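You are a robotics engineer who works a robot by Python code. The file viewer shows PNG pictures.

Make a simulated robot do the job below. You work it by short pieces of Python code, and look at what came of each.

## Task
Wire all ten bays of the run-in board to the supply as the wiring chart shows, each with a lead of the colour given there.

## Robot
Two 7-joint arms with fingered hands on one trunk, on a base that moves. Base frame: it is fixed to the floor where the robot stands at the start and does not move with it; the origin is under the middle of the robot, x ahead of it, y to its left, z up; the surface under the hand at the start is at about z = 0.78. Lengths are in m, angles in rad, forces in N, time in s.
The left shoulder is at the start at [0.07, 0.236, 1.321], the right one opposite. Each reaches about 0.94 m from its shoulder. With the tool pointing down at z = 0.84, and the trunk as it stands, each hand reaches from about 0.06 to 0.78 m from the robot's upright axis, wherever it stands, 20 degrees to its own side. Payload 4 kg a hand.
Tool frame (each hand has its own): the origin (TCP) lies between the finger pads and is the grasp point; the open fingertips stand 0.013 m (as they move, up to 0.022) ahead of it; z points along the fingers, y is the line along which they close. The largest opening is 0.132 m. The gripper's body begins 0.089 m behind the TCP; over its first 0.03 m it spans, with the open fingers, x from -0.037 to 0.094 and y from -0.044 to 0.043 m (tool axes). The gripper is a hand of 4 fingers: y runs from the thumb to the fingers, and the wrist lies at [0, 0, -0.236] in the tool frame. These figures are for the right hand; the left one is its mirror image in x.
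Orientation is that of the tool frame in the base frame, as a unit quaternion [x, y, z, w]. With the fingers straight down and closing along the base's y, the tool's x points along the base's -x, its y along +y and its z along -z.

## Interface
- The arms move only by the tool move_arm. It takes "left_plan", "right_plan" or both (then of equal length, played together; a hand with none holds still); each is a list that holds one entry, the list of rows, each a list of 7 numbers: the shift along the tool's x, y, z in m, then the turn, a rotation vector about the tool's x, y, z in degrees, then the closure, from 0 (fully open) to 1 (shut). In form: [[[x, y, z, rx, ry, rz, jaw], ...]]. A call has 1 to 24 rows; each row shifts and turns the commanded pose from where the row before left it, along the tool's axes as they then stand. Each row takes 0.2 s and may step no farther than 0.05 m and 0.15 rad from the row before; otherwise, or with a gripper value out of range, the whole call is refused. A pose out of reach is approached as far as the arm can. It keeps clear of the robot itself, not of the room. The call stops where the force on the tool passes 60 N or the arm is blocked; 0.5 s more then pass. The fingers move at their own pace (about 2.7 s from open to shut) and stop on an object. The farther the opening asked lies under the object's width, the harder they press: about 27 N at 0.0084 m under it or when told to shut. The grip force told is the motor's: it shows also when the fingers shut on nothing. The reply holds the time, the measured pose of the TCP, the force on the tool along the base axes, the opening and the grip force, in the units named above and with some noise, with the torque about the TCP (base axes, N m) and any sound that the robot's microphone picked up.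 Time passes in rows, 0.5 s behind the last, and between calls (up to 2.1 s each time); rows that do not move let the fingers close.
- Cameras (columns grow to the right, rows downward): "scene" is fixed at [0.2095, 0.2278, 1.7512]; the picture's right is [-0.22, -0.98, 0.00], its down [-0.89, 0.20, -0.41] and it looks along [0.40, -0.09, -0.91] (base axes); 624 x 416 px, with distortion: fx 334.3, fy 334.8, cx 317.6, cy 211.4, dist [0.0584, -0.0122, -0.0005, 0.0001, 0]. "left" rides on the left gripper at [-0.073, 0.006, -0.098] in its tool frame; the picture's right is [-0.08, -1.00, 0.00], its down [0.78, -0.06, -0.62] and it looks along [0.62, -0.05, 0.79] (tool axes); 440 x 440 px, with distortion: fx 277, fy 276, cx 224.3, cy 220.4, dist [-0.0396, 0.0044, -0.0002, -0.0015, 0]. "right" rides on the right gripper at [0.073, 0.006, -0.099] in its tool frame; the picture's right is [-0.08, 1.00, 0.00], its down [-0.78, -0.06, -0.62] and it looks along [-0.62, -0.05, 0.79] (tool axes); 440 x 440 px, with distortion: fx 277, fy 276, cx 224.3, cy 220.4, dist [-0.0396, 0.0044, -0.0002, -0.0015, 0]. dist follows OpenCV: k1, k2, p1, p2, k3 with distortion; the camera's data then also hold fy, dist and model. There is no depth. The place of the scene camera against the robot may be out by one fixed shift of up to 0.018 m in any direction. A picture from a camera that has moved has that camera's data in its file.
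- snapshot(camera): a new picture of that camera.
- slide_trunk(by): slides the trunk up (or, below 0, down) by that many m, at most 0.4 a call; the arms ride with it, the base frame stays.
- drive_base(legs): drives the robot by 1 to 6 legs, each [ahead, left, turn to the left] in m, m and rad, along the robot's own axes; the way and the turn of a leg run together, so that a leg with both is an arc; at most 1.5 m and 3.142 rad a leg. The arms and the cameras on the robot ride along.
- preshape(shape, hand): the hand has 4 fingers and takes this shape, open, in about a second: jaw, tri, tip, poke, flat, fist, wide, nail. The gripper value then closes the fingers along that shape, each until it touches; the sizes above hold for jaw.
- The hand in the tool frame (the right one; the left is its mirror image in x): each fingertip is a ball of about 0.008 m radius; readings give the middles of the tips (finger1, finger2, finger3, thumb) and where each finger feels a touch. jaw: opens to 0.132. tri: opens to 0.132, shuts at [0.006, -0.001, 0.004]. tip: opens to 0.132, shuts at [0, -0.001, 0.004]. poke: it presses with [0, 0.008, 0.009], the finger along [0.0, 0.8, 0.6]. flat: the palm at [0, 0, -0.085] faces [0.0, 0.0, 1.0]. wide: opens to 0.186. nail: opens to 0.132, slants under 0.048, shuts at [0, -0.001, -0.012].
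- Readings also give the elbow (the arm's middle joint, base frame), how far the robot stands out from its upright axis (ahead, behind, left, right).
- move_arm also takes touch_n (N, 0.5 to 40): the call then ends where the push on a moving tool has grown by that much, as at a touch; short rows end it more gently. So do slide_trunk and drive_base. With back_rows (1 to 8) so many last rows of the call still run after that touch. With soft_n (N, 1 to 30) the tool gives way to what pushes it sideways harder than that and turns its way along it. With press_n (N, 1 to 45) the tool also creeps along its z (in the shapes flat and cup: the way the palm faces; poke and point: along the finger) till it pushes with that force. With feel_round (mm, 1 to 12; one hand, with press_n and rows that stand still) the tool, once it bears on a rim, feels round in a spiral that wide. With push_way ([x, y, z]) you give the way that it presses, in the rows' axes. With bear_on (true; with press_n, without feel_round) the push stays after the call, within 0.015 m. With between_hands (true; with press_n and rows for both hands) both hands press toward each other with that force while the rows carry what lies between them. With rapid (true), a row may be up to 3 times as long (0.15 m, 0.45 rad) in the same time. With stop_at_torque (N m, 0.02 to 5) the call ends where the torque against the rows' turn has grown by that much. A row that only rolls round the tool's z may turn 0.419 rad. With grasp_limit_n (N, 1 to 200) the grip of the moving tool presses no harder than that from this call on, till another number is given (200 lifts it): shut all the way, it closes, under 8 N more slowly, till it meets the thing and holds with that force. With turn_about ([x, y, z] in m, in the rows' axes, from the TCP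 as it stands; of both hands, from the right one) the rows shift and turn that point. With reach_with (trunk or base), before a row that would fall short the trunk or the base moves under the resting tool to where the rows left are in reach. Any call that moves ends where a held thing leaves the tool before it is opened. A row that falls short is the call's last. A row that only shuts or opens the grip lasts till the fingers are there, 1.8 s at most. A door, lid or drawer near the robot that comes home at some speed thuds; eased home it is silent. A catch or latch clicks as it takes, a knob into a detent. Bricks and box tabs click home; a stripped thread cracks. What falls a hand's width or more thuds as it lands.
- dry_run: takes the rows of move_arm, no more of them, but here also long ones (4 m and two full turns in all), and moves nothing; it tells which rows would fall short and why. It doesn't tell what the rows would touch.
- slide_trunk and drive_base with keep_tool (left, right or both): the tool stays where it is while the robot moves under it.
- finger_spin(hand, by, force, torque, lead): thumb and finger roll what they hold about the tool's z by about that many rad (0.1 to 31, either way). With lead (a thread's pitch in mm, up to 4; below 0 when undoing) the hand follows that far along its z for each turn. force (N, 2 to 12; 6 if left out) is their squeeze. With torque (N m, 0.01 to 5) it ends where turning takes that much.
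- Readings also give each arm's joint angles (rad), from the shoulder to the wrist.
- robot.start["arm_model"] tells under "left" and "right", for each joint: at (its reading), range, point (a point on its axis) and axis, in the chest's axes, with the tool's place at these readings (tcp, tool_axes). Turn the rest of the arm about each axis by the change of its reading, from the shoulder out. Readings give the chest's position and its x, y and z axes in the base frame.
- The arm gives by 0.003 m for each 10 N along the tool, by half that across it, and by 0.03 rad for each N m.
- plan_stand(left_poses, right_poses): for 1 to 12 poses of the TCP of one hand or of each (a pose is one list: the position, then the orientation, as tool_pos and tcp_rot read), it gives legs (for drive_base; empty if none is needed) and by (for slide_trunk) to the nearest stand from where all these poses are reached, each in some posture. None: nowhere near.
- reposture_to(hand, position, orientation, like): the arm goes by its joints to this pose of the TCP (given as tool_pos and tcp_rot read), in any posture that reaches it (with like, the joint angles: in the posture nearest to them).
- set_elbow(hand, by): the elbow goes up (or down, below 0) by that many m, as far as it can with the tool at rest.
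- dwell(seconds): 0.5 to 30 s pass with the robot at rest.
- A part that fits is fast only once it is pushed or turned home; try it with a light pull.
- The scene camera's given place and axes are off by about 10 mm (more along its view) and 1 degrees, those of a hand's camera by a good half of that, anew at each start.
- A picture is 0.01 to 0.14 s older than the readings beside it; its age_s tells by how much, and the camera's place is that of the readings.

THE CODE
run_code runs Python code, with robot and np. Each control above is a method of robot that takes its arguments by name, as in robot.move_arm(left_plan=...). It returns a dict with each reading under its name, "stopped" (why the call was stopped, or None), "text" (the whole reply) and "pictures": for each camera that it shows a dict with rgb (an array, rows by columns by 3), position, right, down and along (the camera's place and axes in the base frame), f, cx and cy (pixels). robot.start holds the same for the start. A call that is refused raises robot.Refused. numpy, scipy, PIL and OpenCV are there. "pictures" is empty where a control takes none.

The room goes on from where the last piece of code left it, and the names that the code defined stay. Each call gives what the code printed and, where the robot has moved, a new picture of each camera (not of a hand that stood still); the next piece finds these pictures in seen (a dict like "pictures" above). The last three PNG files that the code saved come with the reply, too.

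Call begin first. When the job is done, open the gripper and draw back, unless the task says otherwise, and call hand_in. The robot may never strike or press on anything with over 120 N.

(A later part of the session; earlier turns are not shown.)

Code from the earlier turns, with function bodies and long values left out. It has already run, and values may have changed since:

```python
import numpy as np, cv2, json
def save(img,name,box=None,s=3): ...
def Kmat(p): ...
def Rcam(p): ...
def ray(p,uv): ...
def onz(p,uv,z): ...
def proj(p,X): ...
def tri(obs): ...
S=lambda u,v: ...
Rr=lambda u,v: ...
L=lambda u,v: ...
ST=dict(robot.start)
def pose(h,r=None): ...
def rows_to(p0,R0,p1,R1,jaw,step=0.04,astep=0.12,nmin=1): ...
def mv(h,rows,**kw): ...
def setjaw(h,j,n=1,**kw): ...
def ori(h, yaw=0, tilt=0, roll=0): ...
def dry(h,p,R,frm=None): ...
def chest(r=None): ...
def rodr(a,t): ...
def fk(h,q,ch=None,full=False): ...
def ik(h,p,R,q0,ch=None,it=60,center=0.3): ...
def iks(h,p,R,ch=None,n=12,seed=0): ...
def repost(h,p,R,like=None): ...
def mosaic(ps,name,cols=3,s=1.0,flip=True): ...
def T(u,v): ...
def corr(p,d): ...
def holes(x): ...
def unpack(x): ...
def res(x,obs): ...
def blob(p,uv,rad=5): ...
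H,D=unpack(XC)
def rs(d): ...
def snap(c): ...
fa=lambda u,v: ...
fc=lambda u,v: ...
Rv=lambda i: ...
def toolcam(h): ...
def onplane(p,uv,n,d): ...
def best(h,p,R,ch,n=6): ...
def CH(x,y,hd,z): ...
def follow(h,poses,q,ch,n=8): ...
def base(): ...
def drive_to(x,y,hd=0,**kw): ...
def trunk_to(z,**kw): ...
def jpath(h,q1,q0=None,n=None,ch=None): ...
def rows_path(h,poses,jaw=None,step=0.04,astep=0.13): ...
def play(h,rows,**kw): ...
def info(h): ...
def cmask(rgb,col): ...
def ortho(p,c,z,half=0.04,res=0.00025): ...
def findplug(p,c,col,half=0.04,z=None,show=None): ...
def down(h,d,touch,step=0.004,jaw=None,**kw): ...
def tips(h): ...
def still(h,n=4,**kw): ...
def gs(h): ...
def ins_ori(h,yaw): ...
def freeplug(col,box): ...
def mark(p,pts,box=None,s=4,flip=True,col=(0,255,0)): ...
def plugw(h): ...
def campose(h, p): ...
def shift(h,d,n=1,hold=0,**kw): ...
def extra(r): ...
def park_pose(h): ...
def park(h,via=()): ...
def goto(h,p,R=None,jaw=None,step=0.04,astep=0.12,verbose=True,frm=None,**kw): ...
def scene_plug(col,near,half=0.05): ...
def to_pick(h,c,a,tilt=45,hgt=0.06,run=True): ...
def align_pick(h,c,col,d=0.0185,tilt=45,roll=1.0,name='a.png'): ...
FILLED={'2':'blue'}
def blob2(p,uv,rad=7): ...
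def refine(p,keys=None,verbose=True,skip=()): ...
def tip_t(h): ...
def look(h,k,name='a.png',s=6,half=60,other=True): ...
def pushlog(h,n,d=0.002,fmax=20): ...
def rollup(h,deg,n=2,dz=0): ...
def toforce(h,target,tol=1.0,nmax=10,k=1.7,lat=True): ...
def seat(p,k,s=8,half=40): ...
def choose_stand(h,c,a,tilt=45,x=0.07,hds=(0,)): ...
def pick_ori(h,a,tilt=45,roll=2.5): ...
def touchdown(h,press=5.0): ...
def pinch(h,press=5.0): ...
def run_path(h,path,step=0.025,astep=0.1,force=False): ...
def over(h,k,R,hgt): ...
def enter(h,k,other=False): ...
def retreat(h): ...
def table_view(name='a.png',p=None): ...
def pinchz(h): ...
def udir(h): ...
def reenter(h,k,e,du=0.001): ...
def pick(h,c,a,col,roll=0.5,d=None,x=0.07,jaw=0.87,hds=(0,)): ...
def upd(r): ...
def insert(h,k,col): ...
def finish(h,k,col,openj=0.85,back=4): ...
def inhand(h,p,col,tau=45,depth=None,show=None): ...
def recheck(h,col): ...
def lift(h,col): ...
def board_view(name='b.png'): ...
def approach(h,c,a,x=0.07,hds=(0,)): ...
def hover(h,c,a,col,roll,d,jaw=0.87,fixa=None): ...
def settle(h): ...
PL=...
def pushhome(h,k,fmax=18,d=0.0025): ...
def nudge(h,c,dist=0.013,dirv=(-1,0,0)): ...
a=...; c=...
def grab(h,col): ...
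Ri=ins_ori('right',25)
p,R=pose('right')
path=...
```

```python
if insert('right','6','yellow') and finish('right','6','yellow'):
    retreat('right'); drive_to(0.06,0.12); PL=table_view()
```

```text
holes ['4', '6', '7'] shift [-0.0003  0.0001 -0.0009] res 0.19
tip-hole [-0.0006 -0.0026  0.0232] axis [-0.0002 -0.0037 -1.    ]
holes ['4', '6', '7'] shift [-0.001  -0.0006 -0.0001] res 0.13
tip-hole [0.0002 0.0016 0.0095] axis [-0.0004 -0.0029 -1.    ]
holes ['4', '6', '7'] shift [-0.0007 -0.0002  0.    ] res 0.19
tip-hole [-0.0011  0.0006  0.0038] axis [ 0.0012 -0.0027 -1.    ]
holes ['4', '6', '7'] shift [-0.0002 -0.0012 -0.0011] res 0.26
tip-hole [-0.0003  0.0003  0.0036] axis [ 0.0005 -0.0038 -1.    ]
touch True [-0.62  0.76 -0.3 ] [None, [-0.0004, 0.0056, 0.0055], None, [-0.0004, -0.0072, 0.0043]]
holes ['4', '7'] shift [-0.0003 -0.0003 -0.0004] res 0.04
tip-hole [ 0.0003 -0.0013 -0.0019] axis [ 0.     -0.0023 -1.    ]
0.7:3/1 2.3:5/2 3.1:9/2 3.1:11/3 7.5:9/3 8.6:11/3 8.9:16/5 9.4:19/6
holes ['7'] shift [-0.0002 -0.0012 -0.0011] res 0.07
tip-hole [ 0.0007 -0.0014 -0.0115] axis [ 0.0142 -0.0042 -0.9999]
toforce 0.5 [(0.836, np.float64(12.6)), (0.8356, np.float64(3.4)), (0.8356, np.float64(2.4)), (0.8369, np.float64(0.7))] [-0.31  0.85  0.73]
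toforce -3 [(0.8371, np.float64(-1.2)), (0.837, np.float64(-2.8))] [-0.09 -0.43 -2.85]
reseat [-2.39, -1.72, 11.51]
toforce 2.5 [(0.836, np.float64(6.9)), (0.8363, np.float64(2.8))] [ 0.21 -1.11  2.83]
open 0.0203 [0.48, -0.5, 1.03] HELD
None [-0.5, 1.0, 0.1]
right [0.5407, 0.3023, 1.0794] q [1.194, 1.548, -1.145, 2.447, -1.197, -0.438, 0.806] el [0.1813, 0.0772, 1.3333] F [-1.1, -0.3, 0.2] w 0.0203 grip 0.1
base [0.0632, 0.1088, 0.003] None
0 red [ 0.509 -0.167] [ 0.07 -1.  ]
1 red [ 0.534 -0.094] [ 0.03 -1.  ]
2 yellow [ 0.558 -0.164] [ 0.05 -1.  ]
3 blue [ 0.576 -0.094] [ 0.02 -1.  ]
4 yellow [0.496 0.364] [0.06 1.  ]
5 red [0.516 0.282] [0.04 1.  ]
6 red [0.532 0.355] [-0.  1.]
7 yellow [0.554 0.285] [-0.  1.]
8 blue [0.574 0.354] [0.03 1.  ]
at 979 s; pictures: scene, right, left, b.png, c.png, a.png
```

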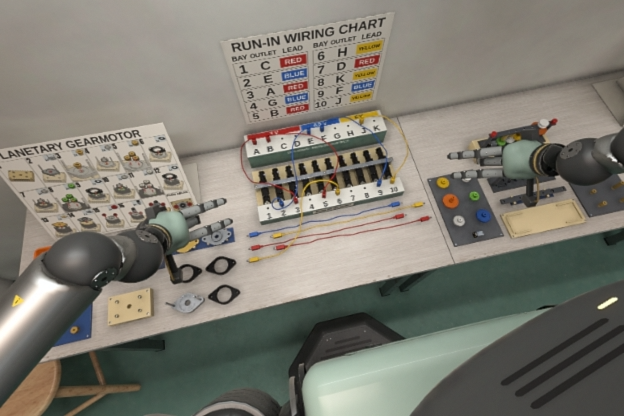

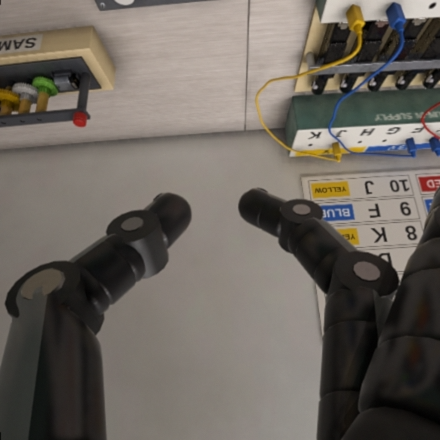

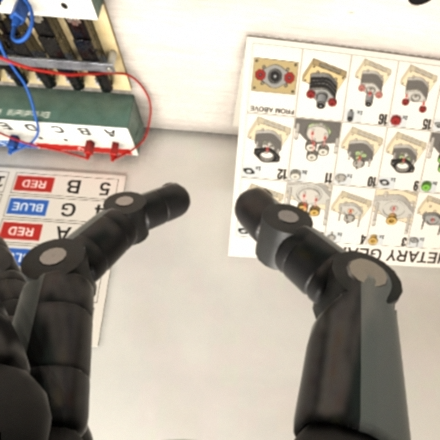

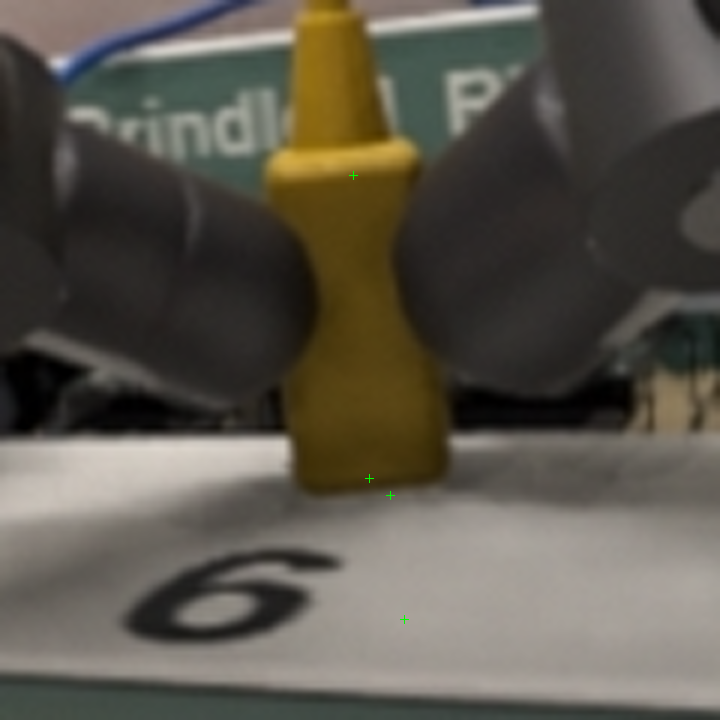

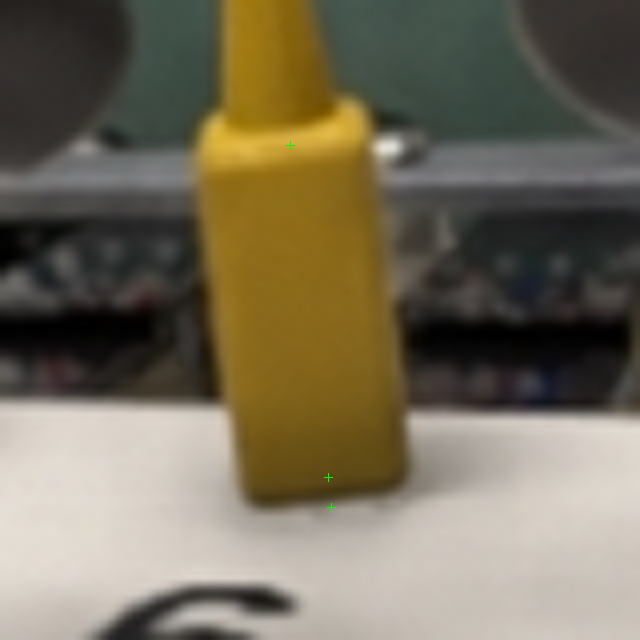

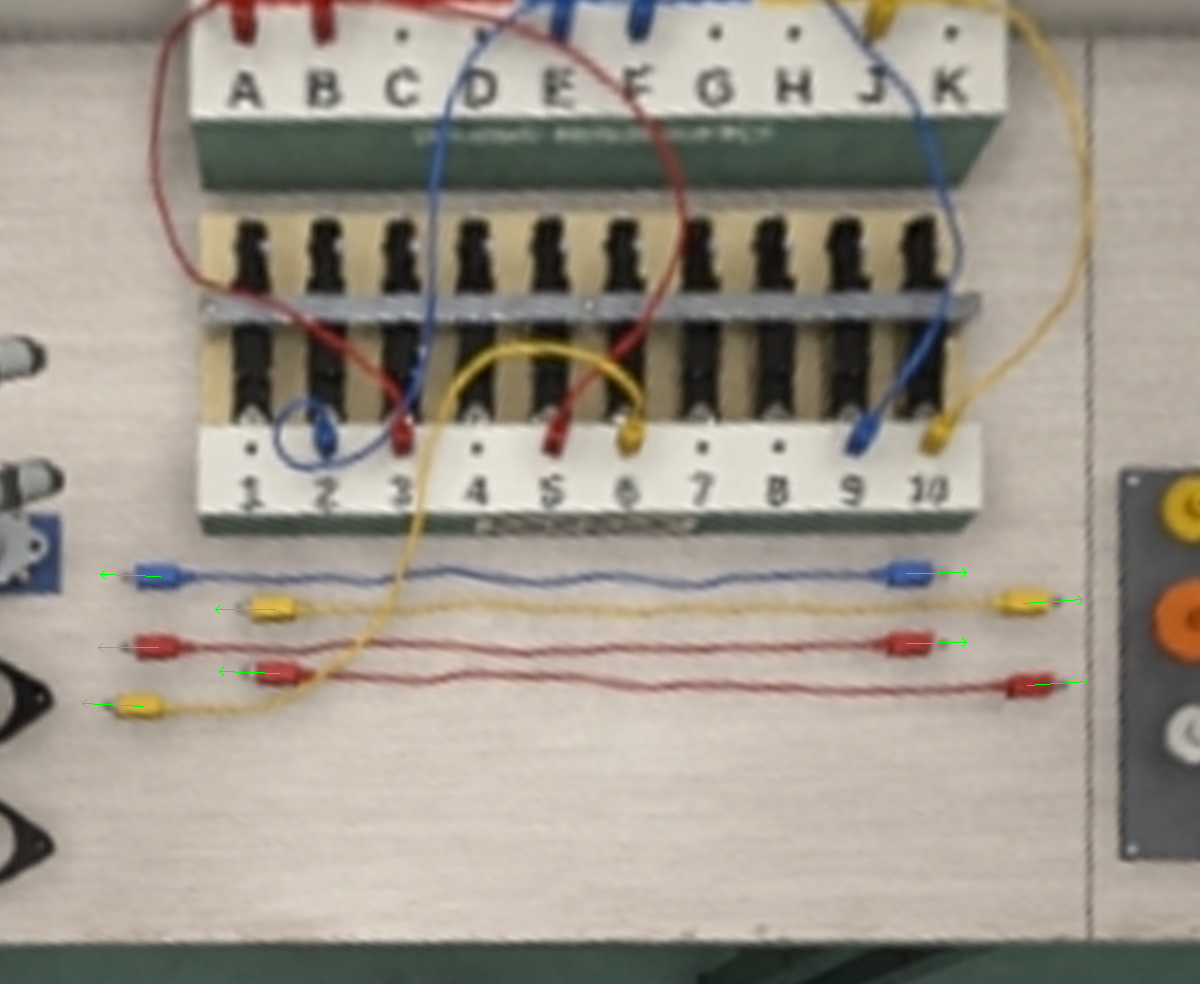

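```python
c,a=PL[4][1],PL[4][2]
if approach('left',c,a):
    c,a=hover('left',c,a,'yellow',2.2,0.0195)
    z=settle('left')
    if z<0.793: grab('left','yellow')
```

```text
[(np.float64(0.13), np.float64(-0.136), 0, np.float64(1.78)), (np.float64(0.22), np.float64(-0.186), 0, np.float64(1.72)), (np.float64(0.34), np.float64(-0.236), 0, np.float64(1.63)), (np.float64(0.39), np.float64(-0.286), 0, np.float64(1.51)), (np.float64(0.34), np.float64(-0.336), 0, np.float64(1.37)), (np.float64(0.48), np.float64(-0.386), 0, np.float64(1.24))]
base [0.0632, -0.3775, 0.0] None
[ 0.39  1.14 -0.71  1.26 -0.96 -1.06 -1.89] 0.0 0.5
every row is in reach
[[0.57, 0.03, 1.07], [0.6, 0.07, 1.06], [0.63, 0.11, 1.04], [0.64, 0.16, 1.01], [0.63, 0.2, 0.98], [0.61, 0.25, 0.93], [0.56, 0.3, 0.89], [0.49, 0.35, 0.84]]
left [0.495, 0.3498, 0.8437] q [1.311, 1.157, -2.077, 1.293, -0.991, -0.686, -1.354] el [0.2925, 0.166, 1.2733] F [-0.3, 0.6, 0.3] w 0.024 grip 0.0
plug [0.4956 0.3702 0.788 ] [0.0413 0.9991 0.    ] 0.0117
plug [0.4965 0.3714 0.788 ] [0.0374 0.9993 0.    ] 0.0118
plug [0.4964 0.3709 0.788 ] [0.0377 0.9993 0.    ] 0.0118 rest [-0.0005  0.0007  0.    ]
touch True tips z [0.8246 0.7916 0.7919 0.7913] touch [None, None, None, [0.0054, -0.0185, 0.0146]]
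pinch z 0.7927 [-0.9, -0.3, 4.43] [0.02, -0.08, -0.01] [0.825  0.7926 0.7921 0.7933]
999.9 [-0.0231  0.0883 -0.0022  0.0001  0.012   0.0059  0.0235  0.0944 -0.0061 -0.0001 -0.0144  0.0038] 3.6 0.0067 [None, [-0.0002, 0.0053, 0.0058], [0.0285, 0.0936, -0.0017], [0.0034, -0.0103, 0.0094]]
z 0.7928 [0.74, -0.47, 5.38] [-0.01, 0.13, -0.05]
1003.1 [-0.0229  0.0793  0.0038  0.0005  0.0104  0.0056  0.024   0.0869 -0.0008 -0.0006 -0.0125  0.0044] 12.4 0.0068 [None, [-0.0005, 0.0064, 0.004], None, [0.0, -0.0062, 0.0048]]
inhand front 0.0184 lat 0.0009 slope -0.032 width 0.0112
at 1003 s; pictures: scene, right, left, a.png, b.png
```

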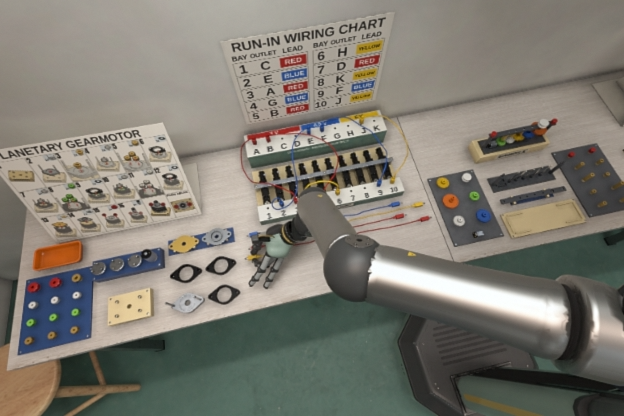

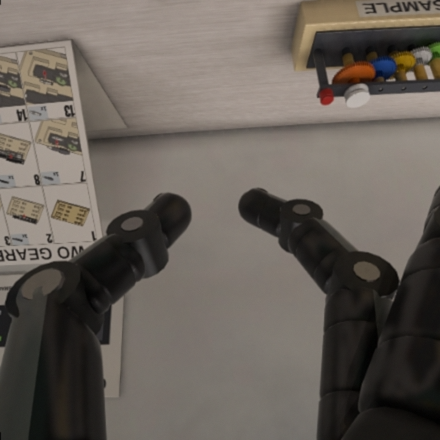

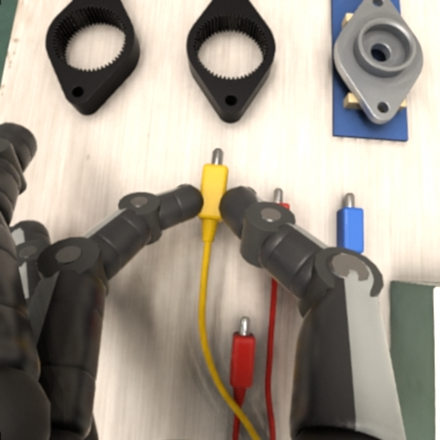

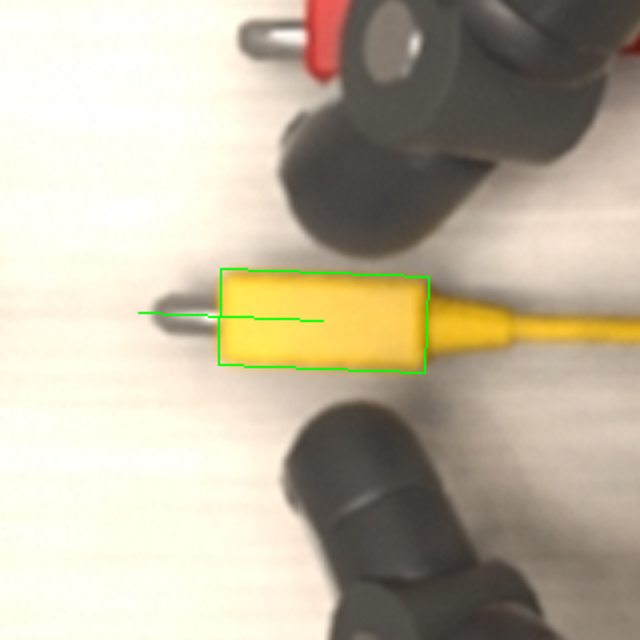

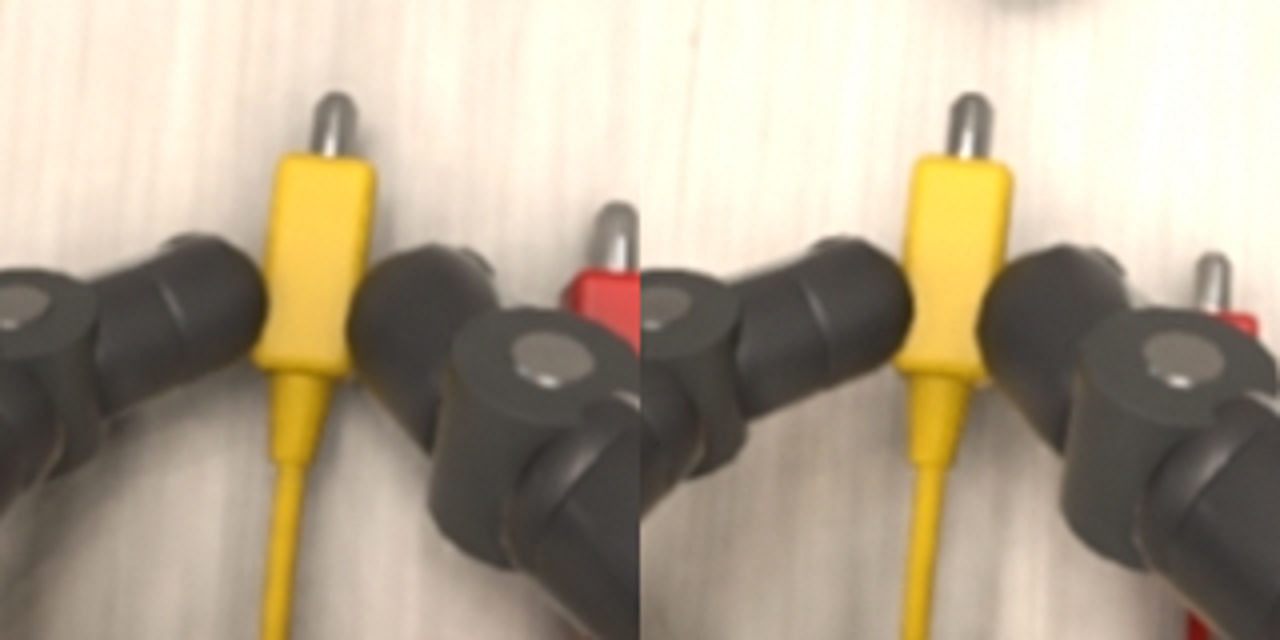

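```python
Ri=ins_ori('left',-25); p,R=pose('left')
path=[(p+[0.01,-0.02,0.07],R),([0.54,0.28,1.0],ori('left',-75,15)),([0.58,0.19,1.09],ori('left',-50,-20)),([0.63,0.09,1.17],Ri)]
if run_path('left',path):
    drive_to(0.07,-0.30,keep_tool='left')
    if run_path('left',[([0.67,-0.02,1.16],Ri),([0.72,-0.11,1.08],Ri),([0.79,-0.07,1.0],Ri),(over('left','H',Ri,0.07),Ri),(over('left','H',Ri,0.03),Ri)]):
        recheck('left','yellow'); e,ps=look('left','H',other=False)
```

```text
left [0.6292, 0.0889, 1.172] q [2.049, 1.62, -1.815, 1.85, -1.025, 0.202, -0.098] el [0.1545, 0.2091, 1.3309] F [0.6, -0.4, 0.2] w 0.0061 grip 12.0
base [0.0764, -0.2982, 0.0] None
left [0.8464, -0.0031, 0.9129] q [1.403, 0.784, -1.962, 1.192, -0.26, 0.061, 0.08] el [0.4051, 0.1622, 1.2718] F [0.4, 0.1, 0.8] w 0.006 grip 12.0
inhand front 0.0188 lat 0.0010 slope -0.048 width 0.0113
holes ['G', 'H', 'K'] shift [ 0.0008 -0.      0.0005] res 0.06
tip-hole [0.0001 0.0028 0.0284] axis [ 0.0086  0.0148 -0.9999]
at 1016 s; pictures: scene, right, left, a.png
```

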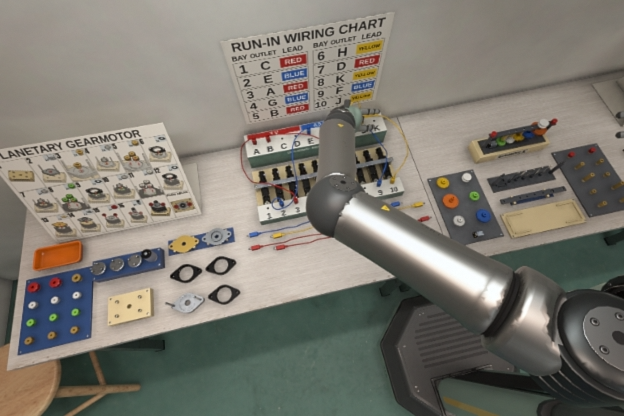

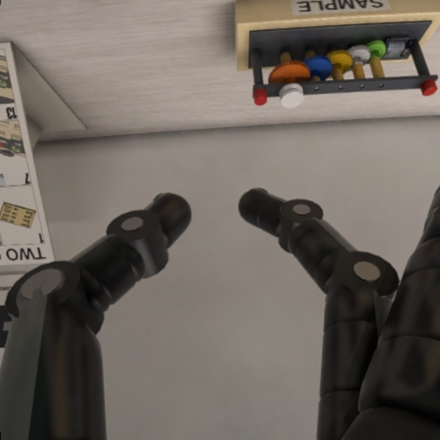

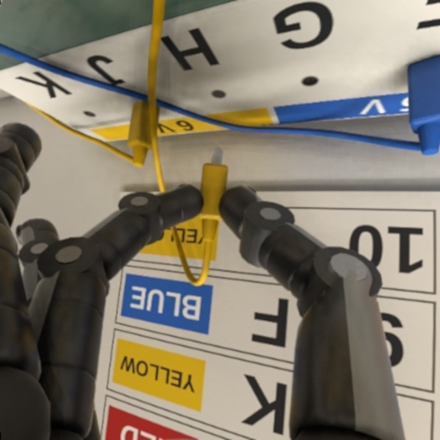

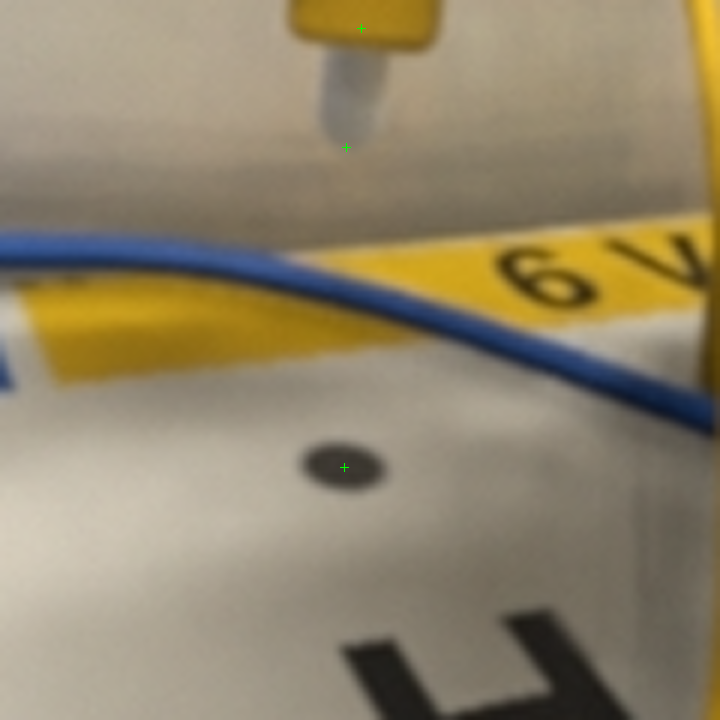

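```python
if insert('left','H','yellow'): ok=finish('left','H','yellow')
```

```text
holes ['G', 'H', 'K'] shift [ 0.0008 -0.      0.0005] res 0.06
tip-hole [0.0001 0.0028 0.0284] axis [ 0.0086  0.0148 -0.9999]
holes ['G', 'H', 'K'] shift [ 0.0031 -0.0007  0.0005] res 0.24
tip-hole [ 0.     -0.0007  0.0099] axis [ 0.0109  0.0154 -0.9998]
holes ['G', 'H', 'K'] shift [ 0.0008 -0.0017  0.0014] res 0.34
tip-hole [0.0001 0.0002 0.0038] axis [ 0.0094  0.0141 -0.9999]
touch True [-0.05  0.18  0.37] [None, [-0.0005, 0.0067, 0.005], None, [0.0, -0.0042, 0.0041]]
holes ['G', 'K'] shift [ 0.0007  0.0002 -0.    ] res 0.14
tip-hole [-0.0002  0.0004 -0.0021] axis [ 0.0095  0.0156 -0.9998]
0.1:3/1 2.4:5/1 3.4:8/2 4.3:10/2 4.6:13/3 8.8:11/3 9.2:14/5 8.3:18/6 9.6:21/6
holes ['G'] shift [ 0.0002 -0.001   0.0012] res 0.07
tip-hole [-0.0006  0.0013 -0.0112] axis [ 0.0178  0.0078 -0.9998]
toforce 0.5 [(0.8728, np.float64(15.6)), (0.8726, np.float64(7.5)), (0.8729, np.float64(3.8)), (0.872, np.float64(1.2))] [1.9  0.7  1.17]
toforce -3 [(0.8722, np.float64(-0.7)), (0.8737, np.float64(-1.1)), (0.8743, np.float64(-2.4))] [ 0.26 -0.42 -2.4 ]
reseat [-1.24, 0.7, 9.49]
toforce 2.5 [(0.8723, np.float64(6.7)), (0.8724, np.float64(4.6)), (0.8724, np.float64(4.7)), (0.8724, np.float64(2.8))] [1.1  0.39 2.75]
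open 0.0208 [0.27, 0.27, 0.69] HELD
None [0.2, 0.5, 0.2]
at 1050 s; pictures: scene, left, a.png, b.png, c.png
```

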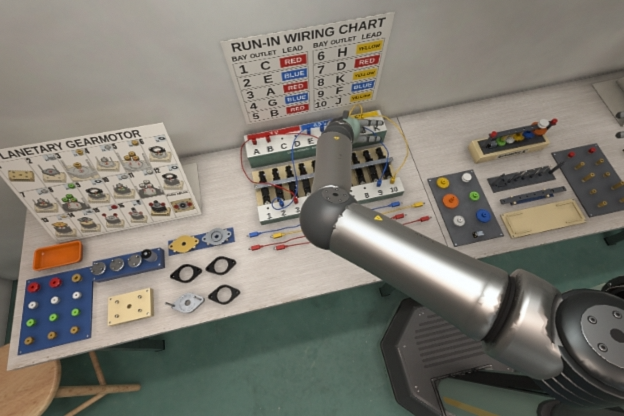

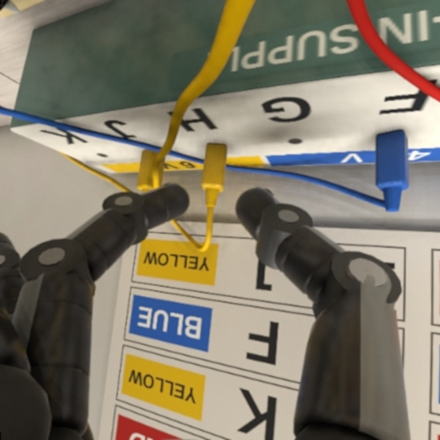

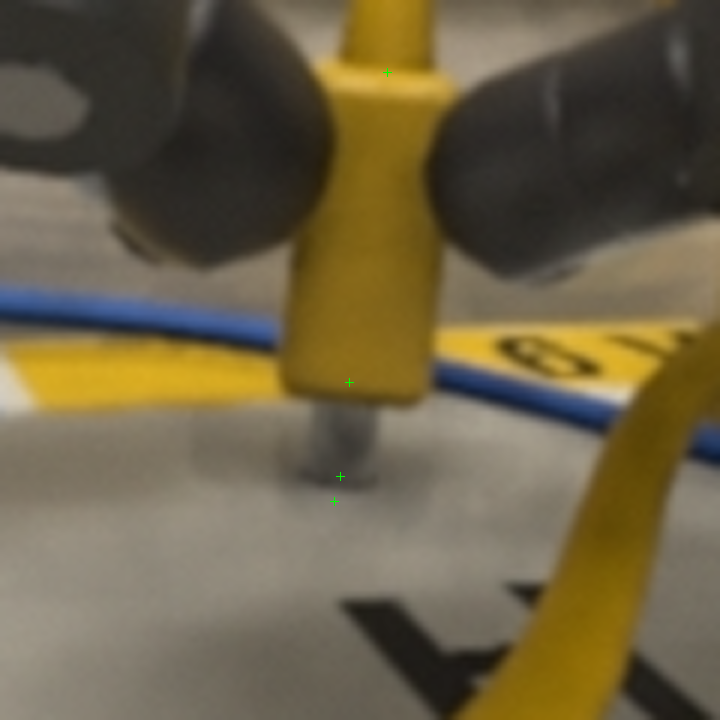

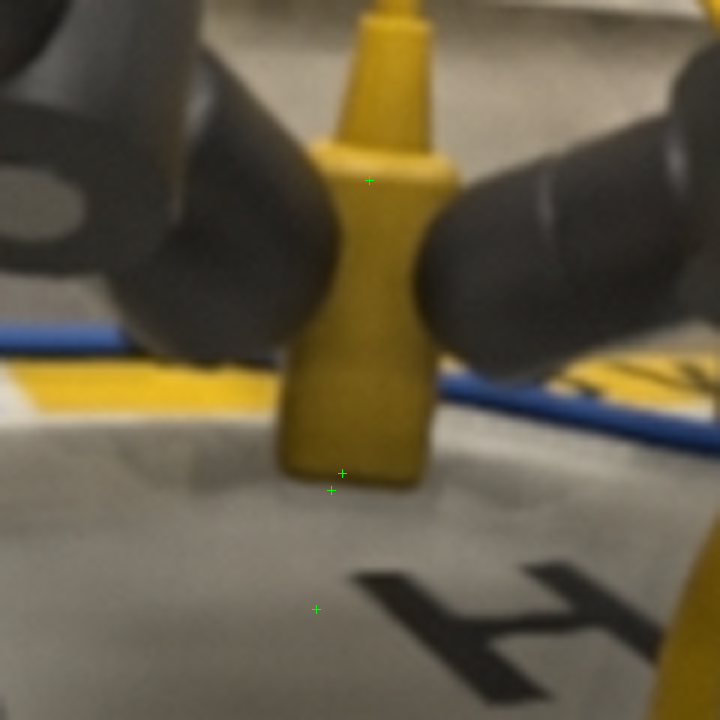

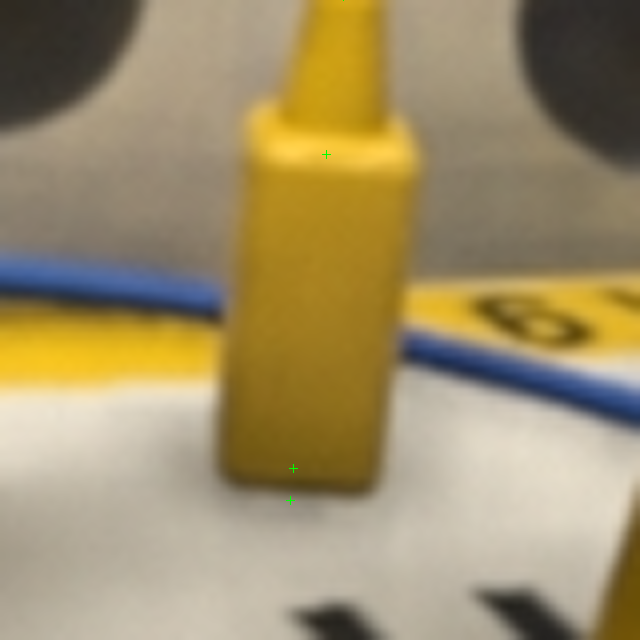

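```python
retreat('left'); drive_to(0.06,0.12); PL=table_view(); board_view()
for x in PL: print(x)
print(FILLED)
```

```text
left [0.5484, 0.0601, 1.0824] q [1.792, 1.524, -1.724, 2.426, -1.206, -0.417, 0.824] el [0.1909, 0.2836, 1.3383] F [0.8, 0.0, -0.1] w 0.0202 grip 0.2
base [0.0562, 0.1221, -0.004] None
0 red [ 0.509 -0.167] [ 0.07 -1.  ]
1 red [ 0.534 -0.094] [ 0.03 -1.  ]
2 yellow [ 0.558 -0.163] [ 0.05 -1.  ]
3 blue [ 0.576 -0.094] [ 0.02 -1.  ]
4 red [0.516 0.282] [0.02 1.  ]
5 red [0.532 0.355] [-0.  1.]
6 yellow [0.554 0.284] [-0.01  1.  ]
7 blue [0.574 0.354] [0.03 1.  ]
('red', array([ 0.5087, -0.167 ,  0.788 ]), array([ 0.0682, -0.9977,  0.    ]))
('red', array([ 0.5336, -0.0938,  0.788 ]), array([ 0.0256, -0.9997,  0.    ]))
('yellow', array([ 0.5581, -0.1635,  0.788 ]), array([ 0.0504, -0.9987,  0.    ]))
('blue', array([ 0.5757, -0.0941,  0.788 ]), array([ 0.0182, -0.9998,  0.    ]))
('red', array([0.5159, 0.2821, 0.788 ]), array([0.0199, 0.9998, 0.    ]))
('red', array([0.5318, 0.3547, 0.788 ]), array([-0.0049,  1.    ,  0.    ]))
('yellow', array([0.5544, 0.2842, 0.788 ]), array([-0.0125,  0.9999,  0.    ]))
('blue', array([0.5741, 0.3542, 0.788 ]), array([0.0269, 0.9996, 0.    ]))
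{'2': 'blue', 'E': 'blue', '5': 'red', 'B': 'red', '10': 'yellow', 'J': 'yellow', '3': 'red', 'A': 'red', '9': 'blue', 'F': 'blue', '6': 'yellow', 'H': 'yellow'}
at 1056 s; pictures: scene, right, left, a.png, b.png
```

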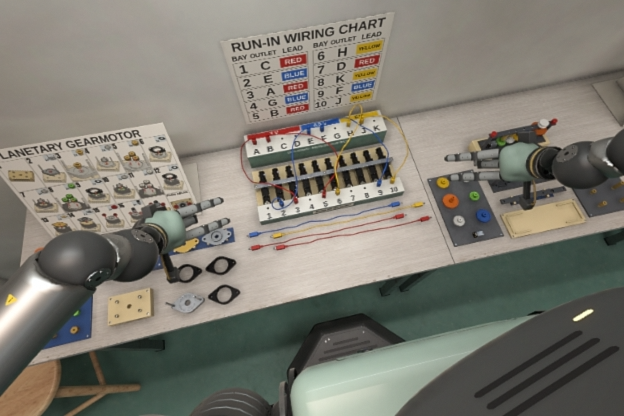

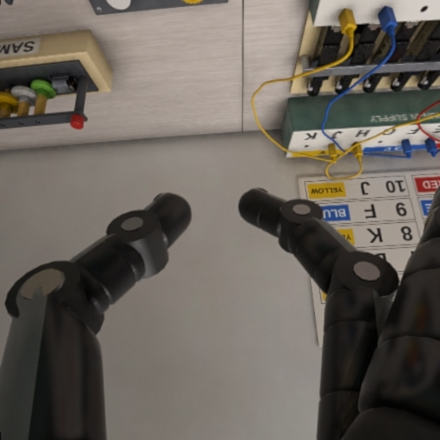

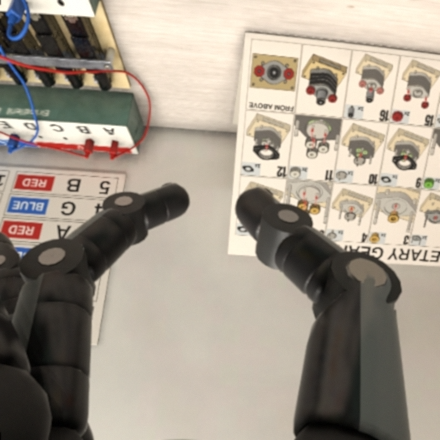

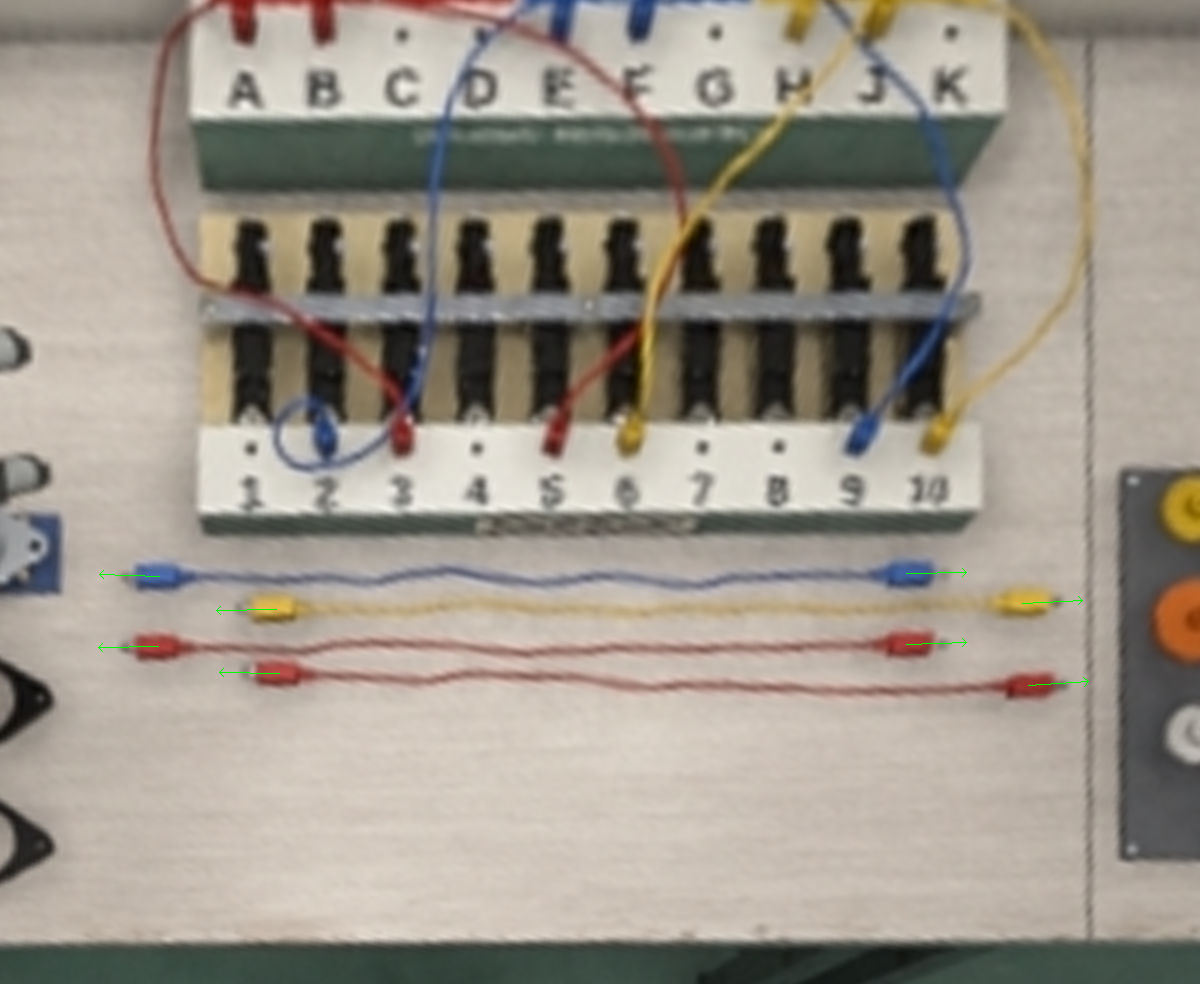

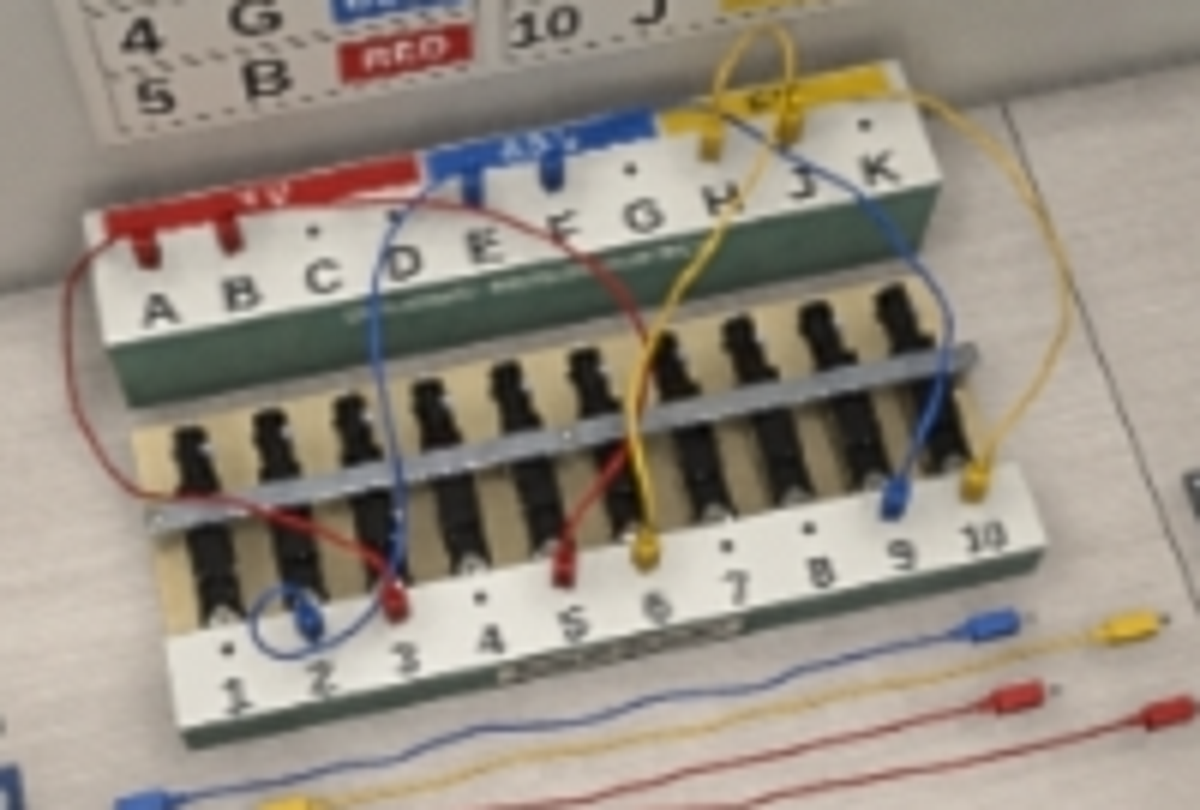

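```python
h='right'; col='red'
c,a=PL[0][1],PL[0][2]
if approach(h,c,a):
    c,a=hover(h,c,a,col,2.0,0.0185); z=settle(h); print(z)
    if z<0.793: grab(h,col)
```

```text
[(np.float64(0.12), np.float64(0.333), 0, np.float64(1.76)), (np.float64(0.22), np.float64(0.383), 0, np.float64(1.69)), (np.float64(0.34), np.float64(0.433), 0, np.float64(1.6)), (np.float64(0.39), np.float64(0.483), 0, np.float64(1.48)), (np.float64(0.34), np.float64(0.533), 0, np.float64(1.34)), (np.float64(0.47), np.float64(0.583), 0, np.float64(1.22))]
base [0.074, 0.5855, -0.003] None
[ 0.42  1.14 -0.73  1.24 -0.95 -1.04 -1.92] 0.0 0.52
every row is in reach
[[0.58, 0.18, 1.07], [0.61, 0.14, 1.05], [0.63, 0.1, 1.03], [0.63, 0.05, 1.0], [0.63, -0.01, 0.98], [0.6, -0.06, 0.93], [0.56, -0.11, 0.89], [0.51, -0.15, 0.84]]
right [0.509, -0.1535, 0.8414] q [0.97, 1.197, -1.552, 1.23, -0.993, -0.806, -1.587] el [0.2677, 0.0357, 1.2469] F [-0.2, -0.1, 0.7] w 0.0232 grip 0.1
plug [ 0.5076 -0.1679  0.788 ] [ 0.0264 -0.9997  0.    ] 0.0115
plug [ 0.5063 -0.1679  0.788 ] [ 0.0299 -0.9996  0.    ] 0.0114
plug [ 0.5061 -0.1683  0.788 ] [ 0.0257 -0.9997  0.    ] 0.0116 rest [0.0004 0.0003 0.    ]
touch True tips z [0.8214 0.7917 0.7913 0.7911] touch [None, None, None, [-0.0061, -0.0182, 0.0152]]
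pinch z 0.7906 [-0.14, -0.12, 4.09] [-0.03, -0.09, -0.01] [0.8207 0.7914 0.7906 0.7912]
0.7906
1073.7 [ 0.0235  0.0916 -0.0025 -0.0002  0.0112  0.0049 -0.0224  0.0939 -0.0061  0.0004 -0.0146  0.0026] 3.4 0.0089 [None, [-0.0002, 0.0044, 0.0052], [-0.0267, 0.0939, -0.0018], [-0.002, -0.0097, 0.0084]]
z 0.7905 [0.12, 0.56, 4.03] [0.06, 0.23, -0.03]
1077.5 [ 0.0237  0.0881 -0.0009  0.0005  0.0112  0.0048 -0.0228  0.0789  0.0029  0.     -0.013   0.0034] 11.6 0.0063 [None, [-0.0001, 0.0061, 0.0056], None, [-0.0003, -0.0058, 0.0044]]
inhand front 0.0176 lat -0.0003 slope -0.042 width 0.0112
at 1078 s; pictures: scene, right, left, a.png, b.png
```

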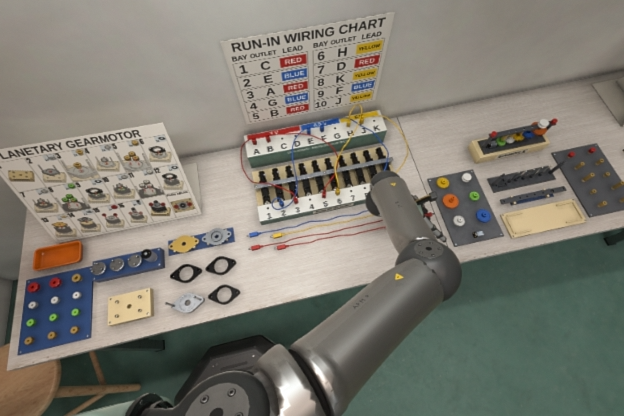

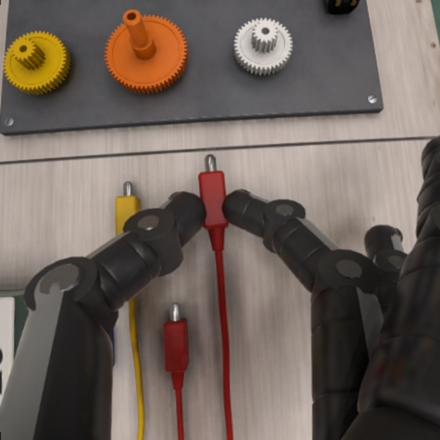

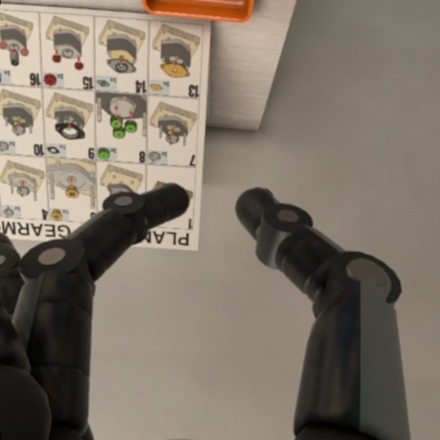

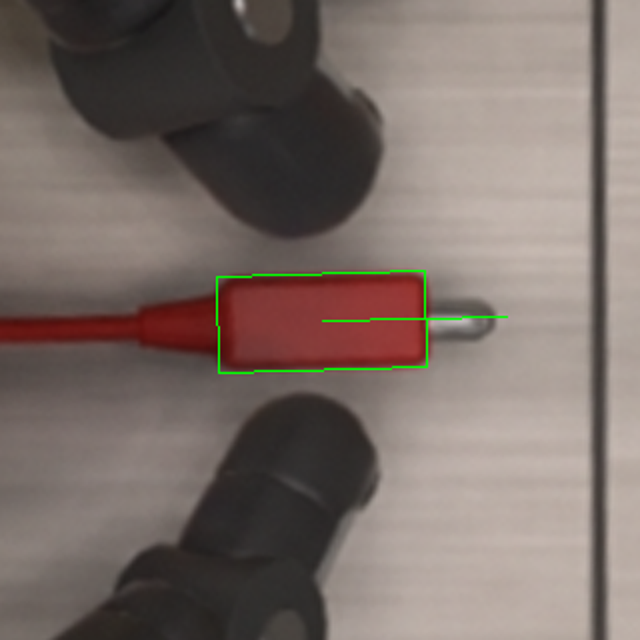

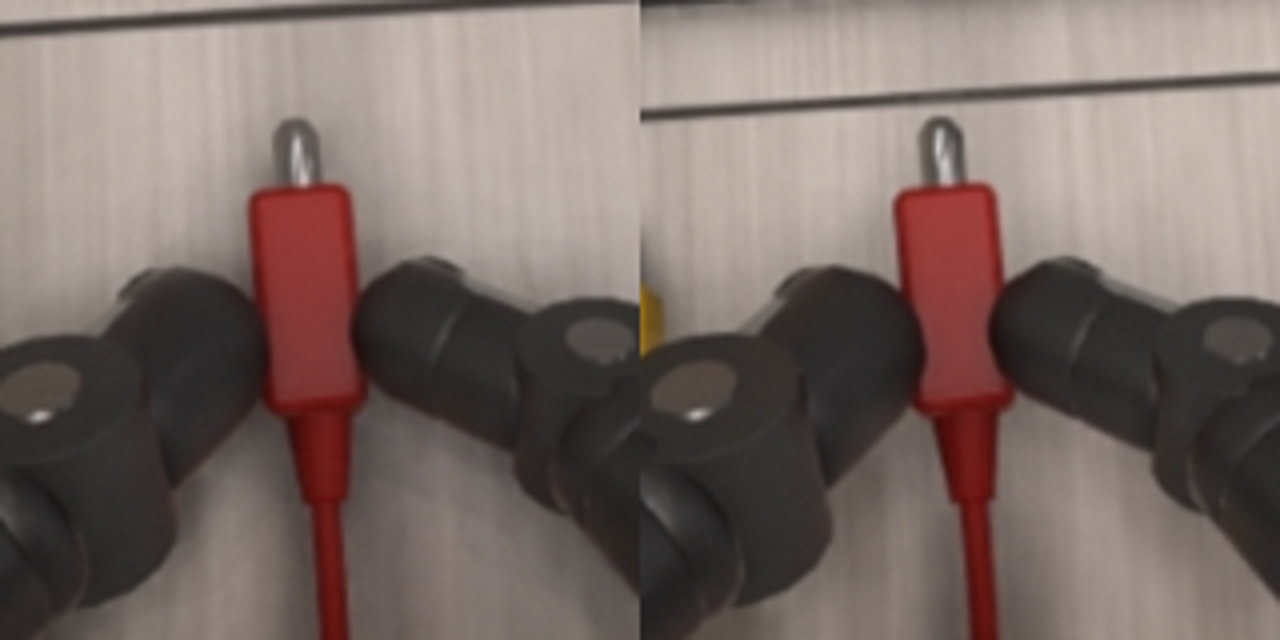

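```python
k='7'; Ri=ins_ori(h,25); p,R=pose(h)
print(p, H[k])
path=[(p+[0.01,0.04,0.07],R),(np.array([0.54,-0.05,0.97]),ori(h,75,15)),(np.array([0.57,0.02,1.03]),ori(h,50,-20)),(np.array([0.61,0.04,1.0]),Ri)]
ok=run_path(h,path+[(over(h,k,Ri,0.06),Ri),(over(h,k,Ri,0.025),Ri)]); print(ok)
recheck(h,col); look(h,k,other=False)
```

```text
[ 0.507  -0.1597  0.8247] [0.6382 0.0343 0.8162]
right [0.6283, 0.0329, 0.8709] q [1.215, 1.379, -2.004, 1.33, -0.031, 0.405, -0.209] el [0.2234, 0.0123, 1.2874] F [0.6, -0.2, -0.1] w 0.0055 grip 11.8
True
inhand front 0.0178 lat -0.0004 slope -0.070 width 0.0114
holes ['4', '7', '8'] shift [-0.0007 -0.0003 -0.0013] res 0.14
tip-hole [-0.0024  0.0007  0.0236] axis [ 0.0118 -0.0233 -0.9997]
at 1085 s; pictures: scene, right, a.png
```

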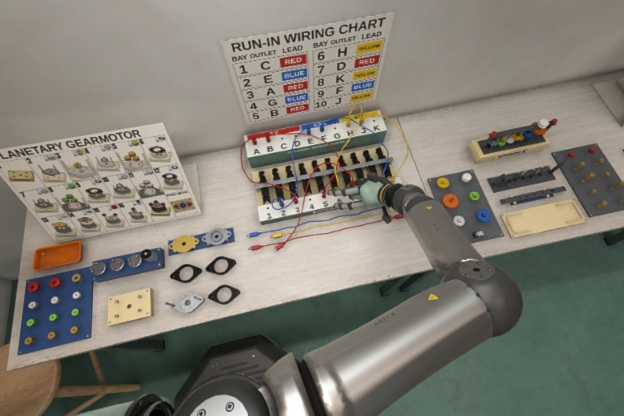

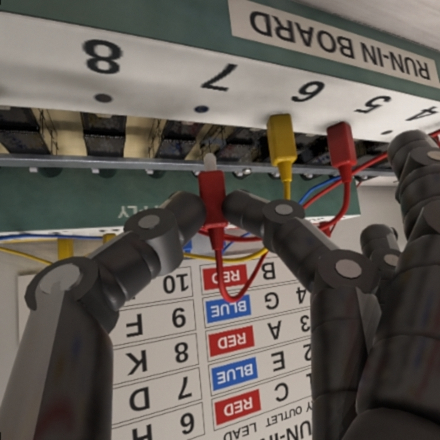

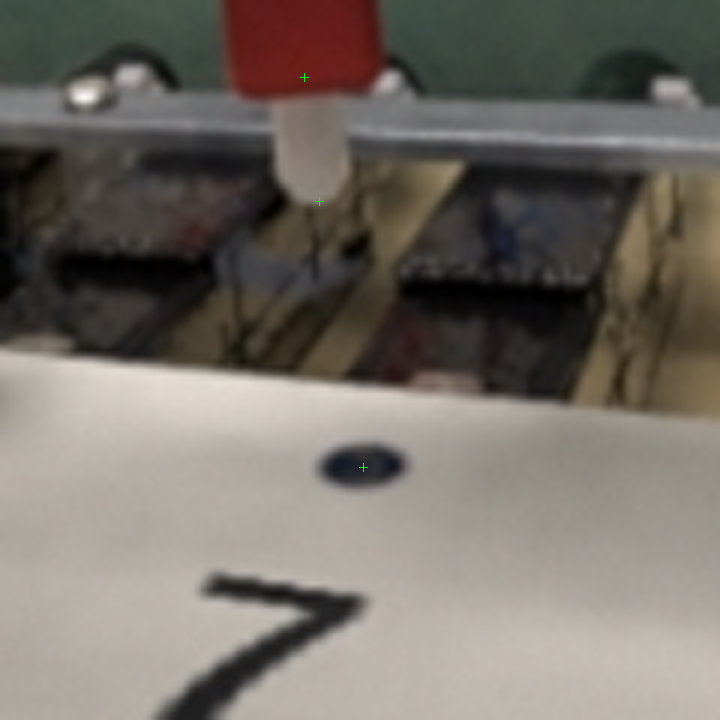

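```python
r=insert(h,k,col); print(r)
if r: print(finish(h,k,col))
```

```text
holes ['4', '7', '8'] shift [-0.0007 -0.0003 -0.0013] res 0.14
tip-hole [-0.0024  0.0007  0.0236] axis [ 0.0118 -0.0232 -0.9997]
holes ['7', '8'] shift [-0.0005 -0.0012 -0.0002] res 0.15
tip-hole [ 0.0005 -0.0004  0.009 ] axis [ 0.0125 -0.0215 -0.9997]
holes ['7', '8'] shift [-0.0004 -0.     -0.0008] res 0.24
tip-hole [-0.0012 -0.      0.0029] axis [ 0.0132 -0.0229 -0.9997]
holes ['7', '8'] shift [-0.0004 -0.0005 -0.0008] res 0.20
tip-hole [ 0.0006 -0.0006  0.0032] axis [ 0.014  -0.0235 -0.9996]
holes ['7', '8'] shift [-0.0005 -0.0005 -0.0008] res 0.21
tip-hole [ 0.0005 -0.0003  0.0032] axis [ 0.0139 -0.0235 -0.9996]
touch True [-0.9   0.46  0.93] [None, [0.0, 0.0062, 0.0046], None, [-0.0005, -0.0064, 0.0034]]
holes ['8'] shift [-0.0004  0.0005 -0.0011] res 0.07
tip-hole [ 0.0001 -0.0004 -0.0015] axis [ 0.0114 -0.0222 -0.9997]
0.5:4/1 1.2:5/1 3.2:8/2 3.3:11/3 7.3:10/3 8.5:11/4 9.0:16/4 9.7:19/5
no holes seen
tip-hole [ 0.0003 -0.0012 -0.0114] axis [ 0.0259 -0.0221 -0.9994]
True
toforce 0.5 [(0.8356, np.float64(10.9)), (0.8361, np.float64(4.3)), (0.8362, np.float64(2.3)), (0.8368, np.float64(1.3))] [-0.88  0.5   1.27]
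toforce -3 [(0.8369, np.float64(-1.1)), (0.837, np.float64(-1.5)), (0.8373, np.float64(-4.8)), (0.8372, np.float64(-3.9))] [-0.98  0.53 -3.88]
reseat [-2.54, 0.26, 12.19]
toforce 2.5 [(0.8374, np.float64(5.9)), (0.8361, np.float64(2.8))] [-0.41 -0.75  2.82]
open 0.0193 [-0.27, -0.21, 1.26] HELD
None [0.0, 0.7, 0.6]
True
at 1118 s; pictures: scene, right, a.png, b.png, c.png
```

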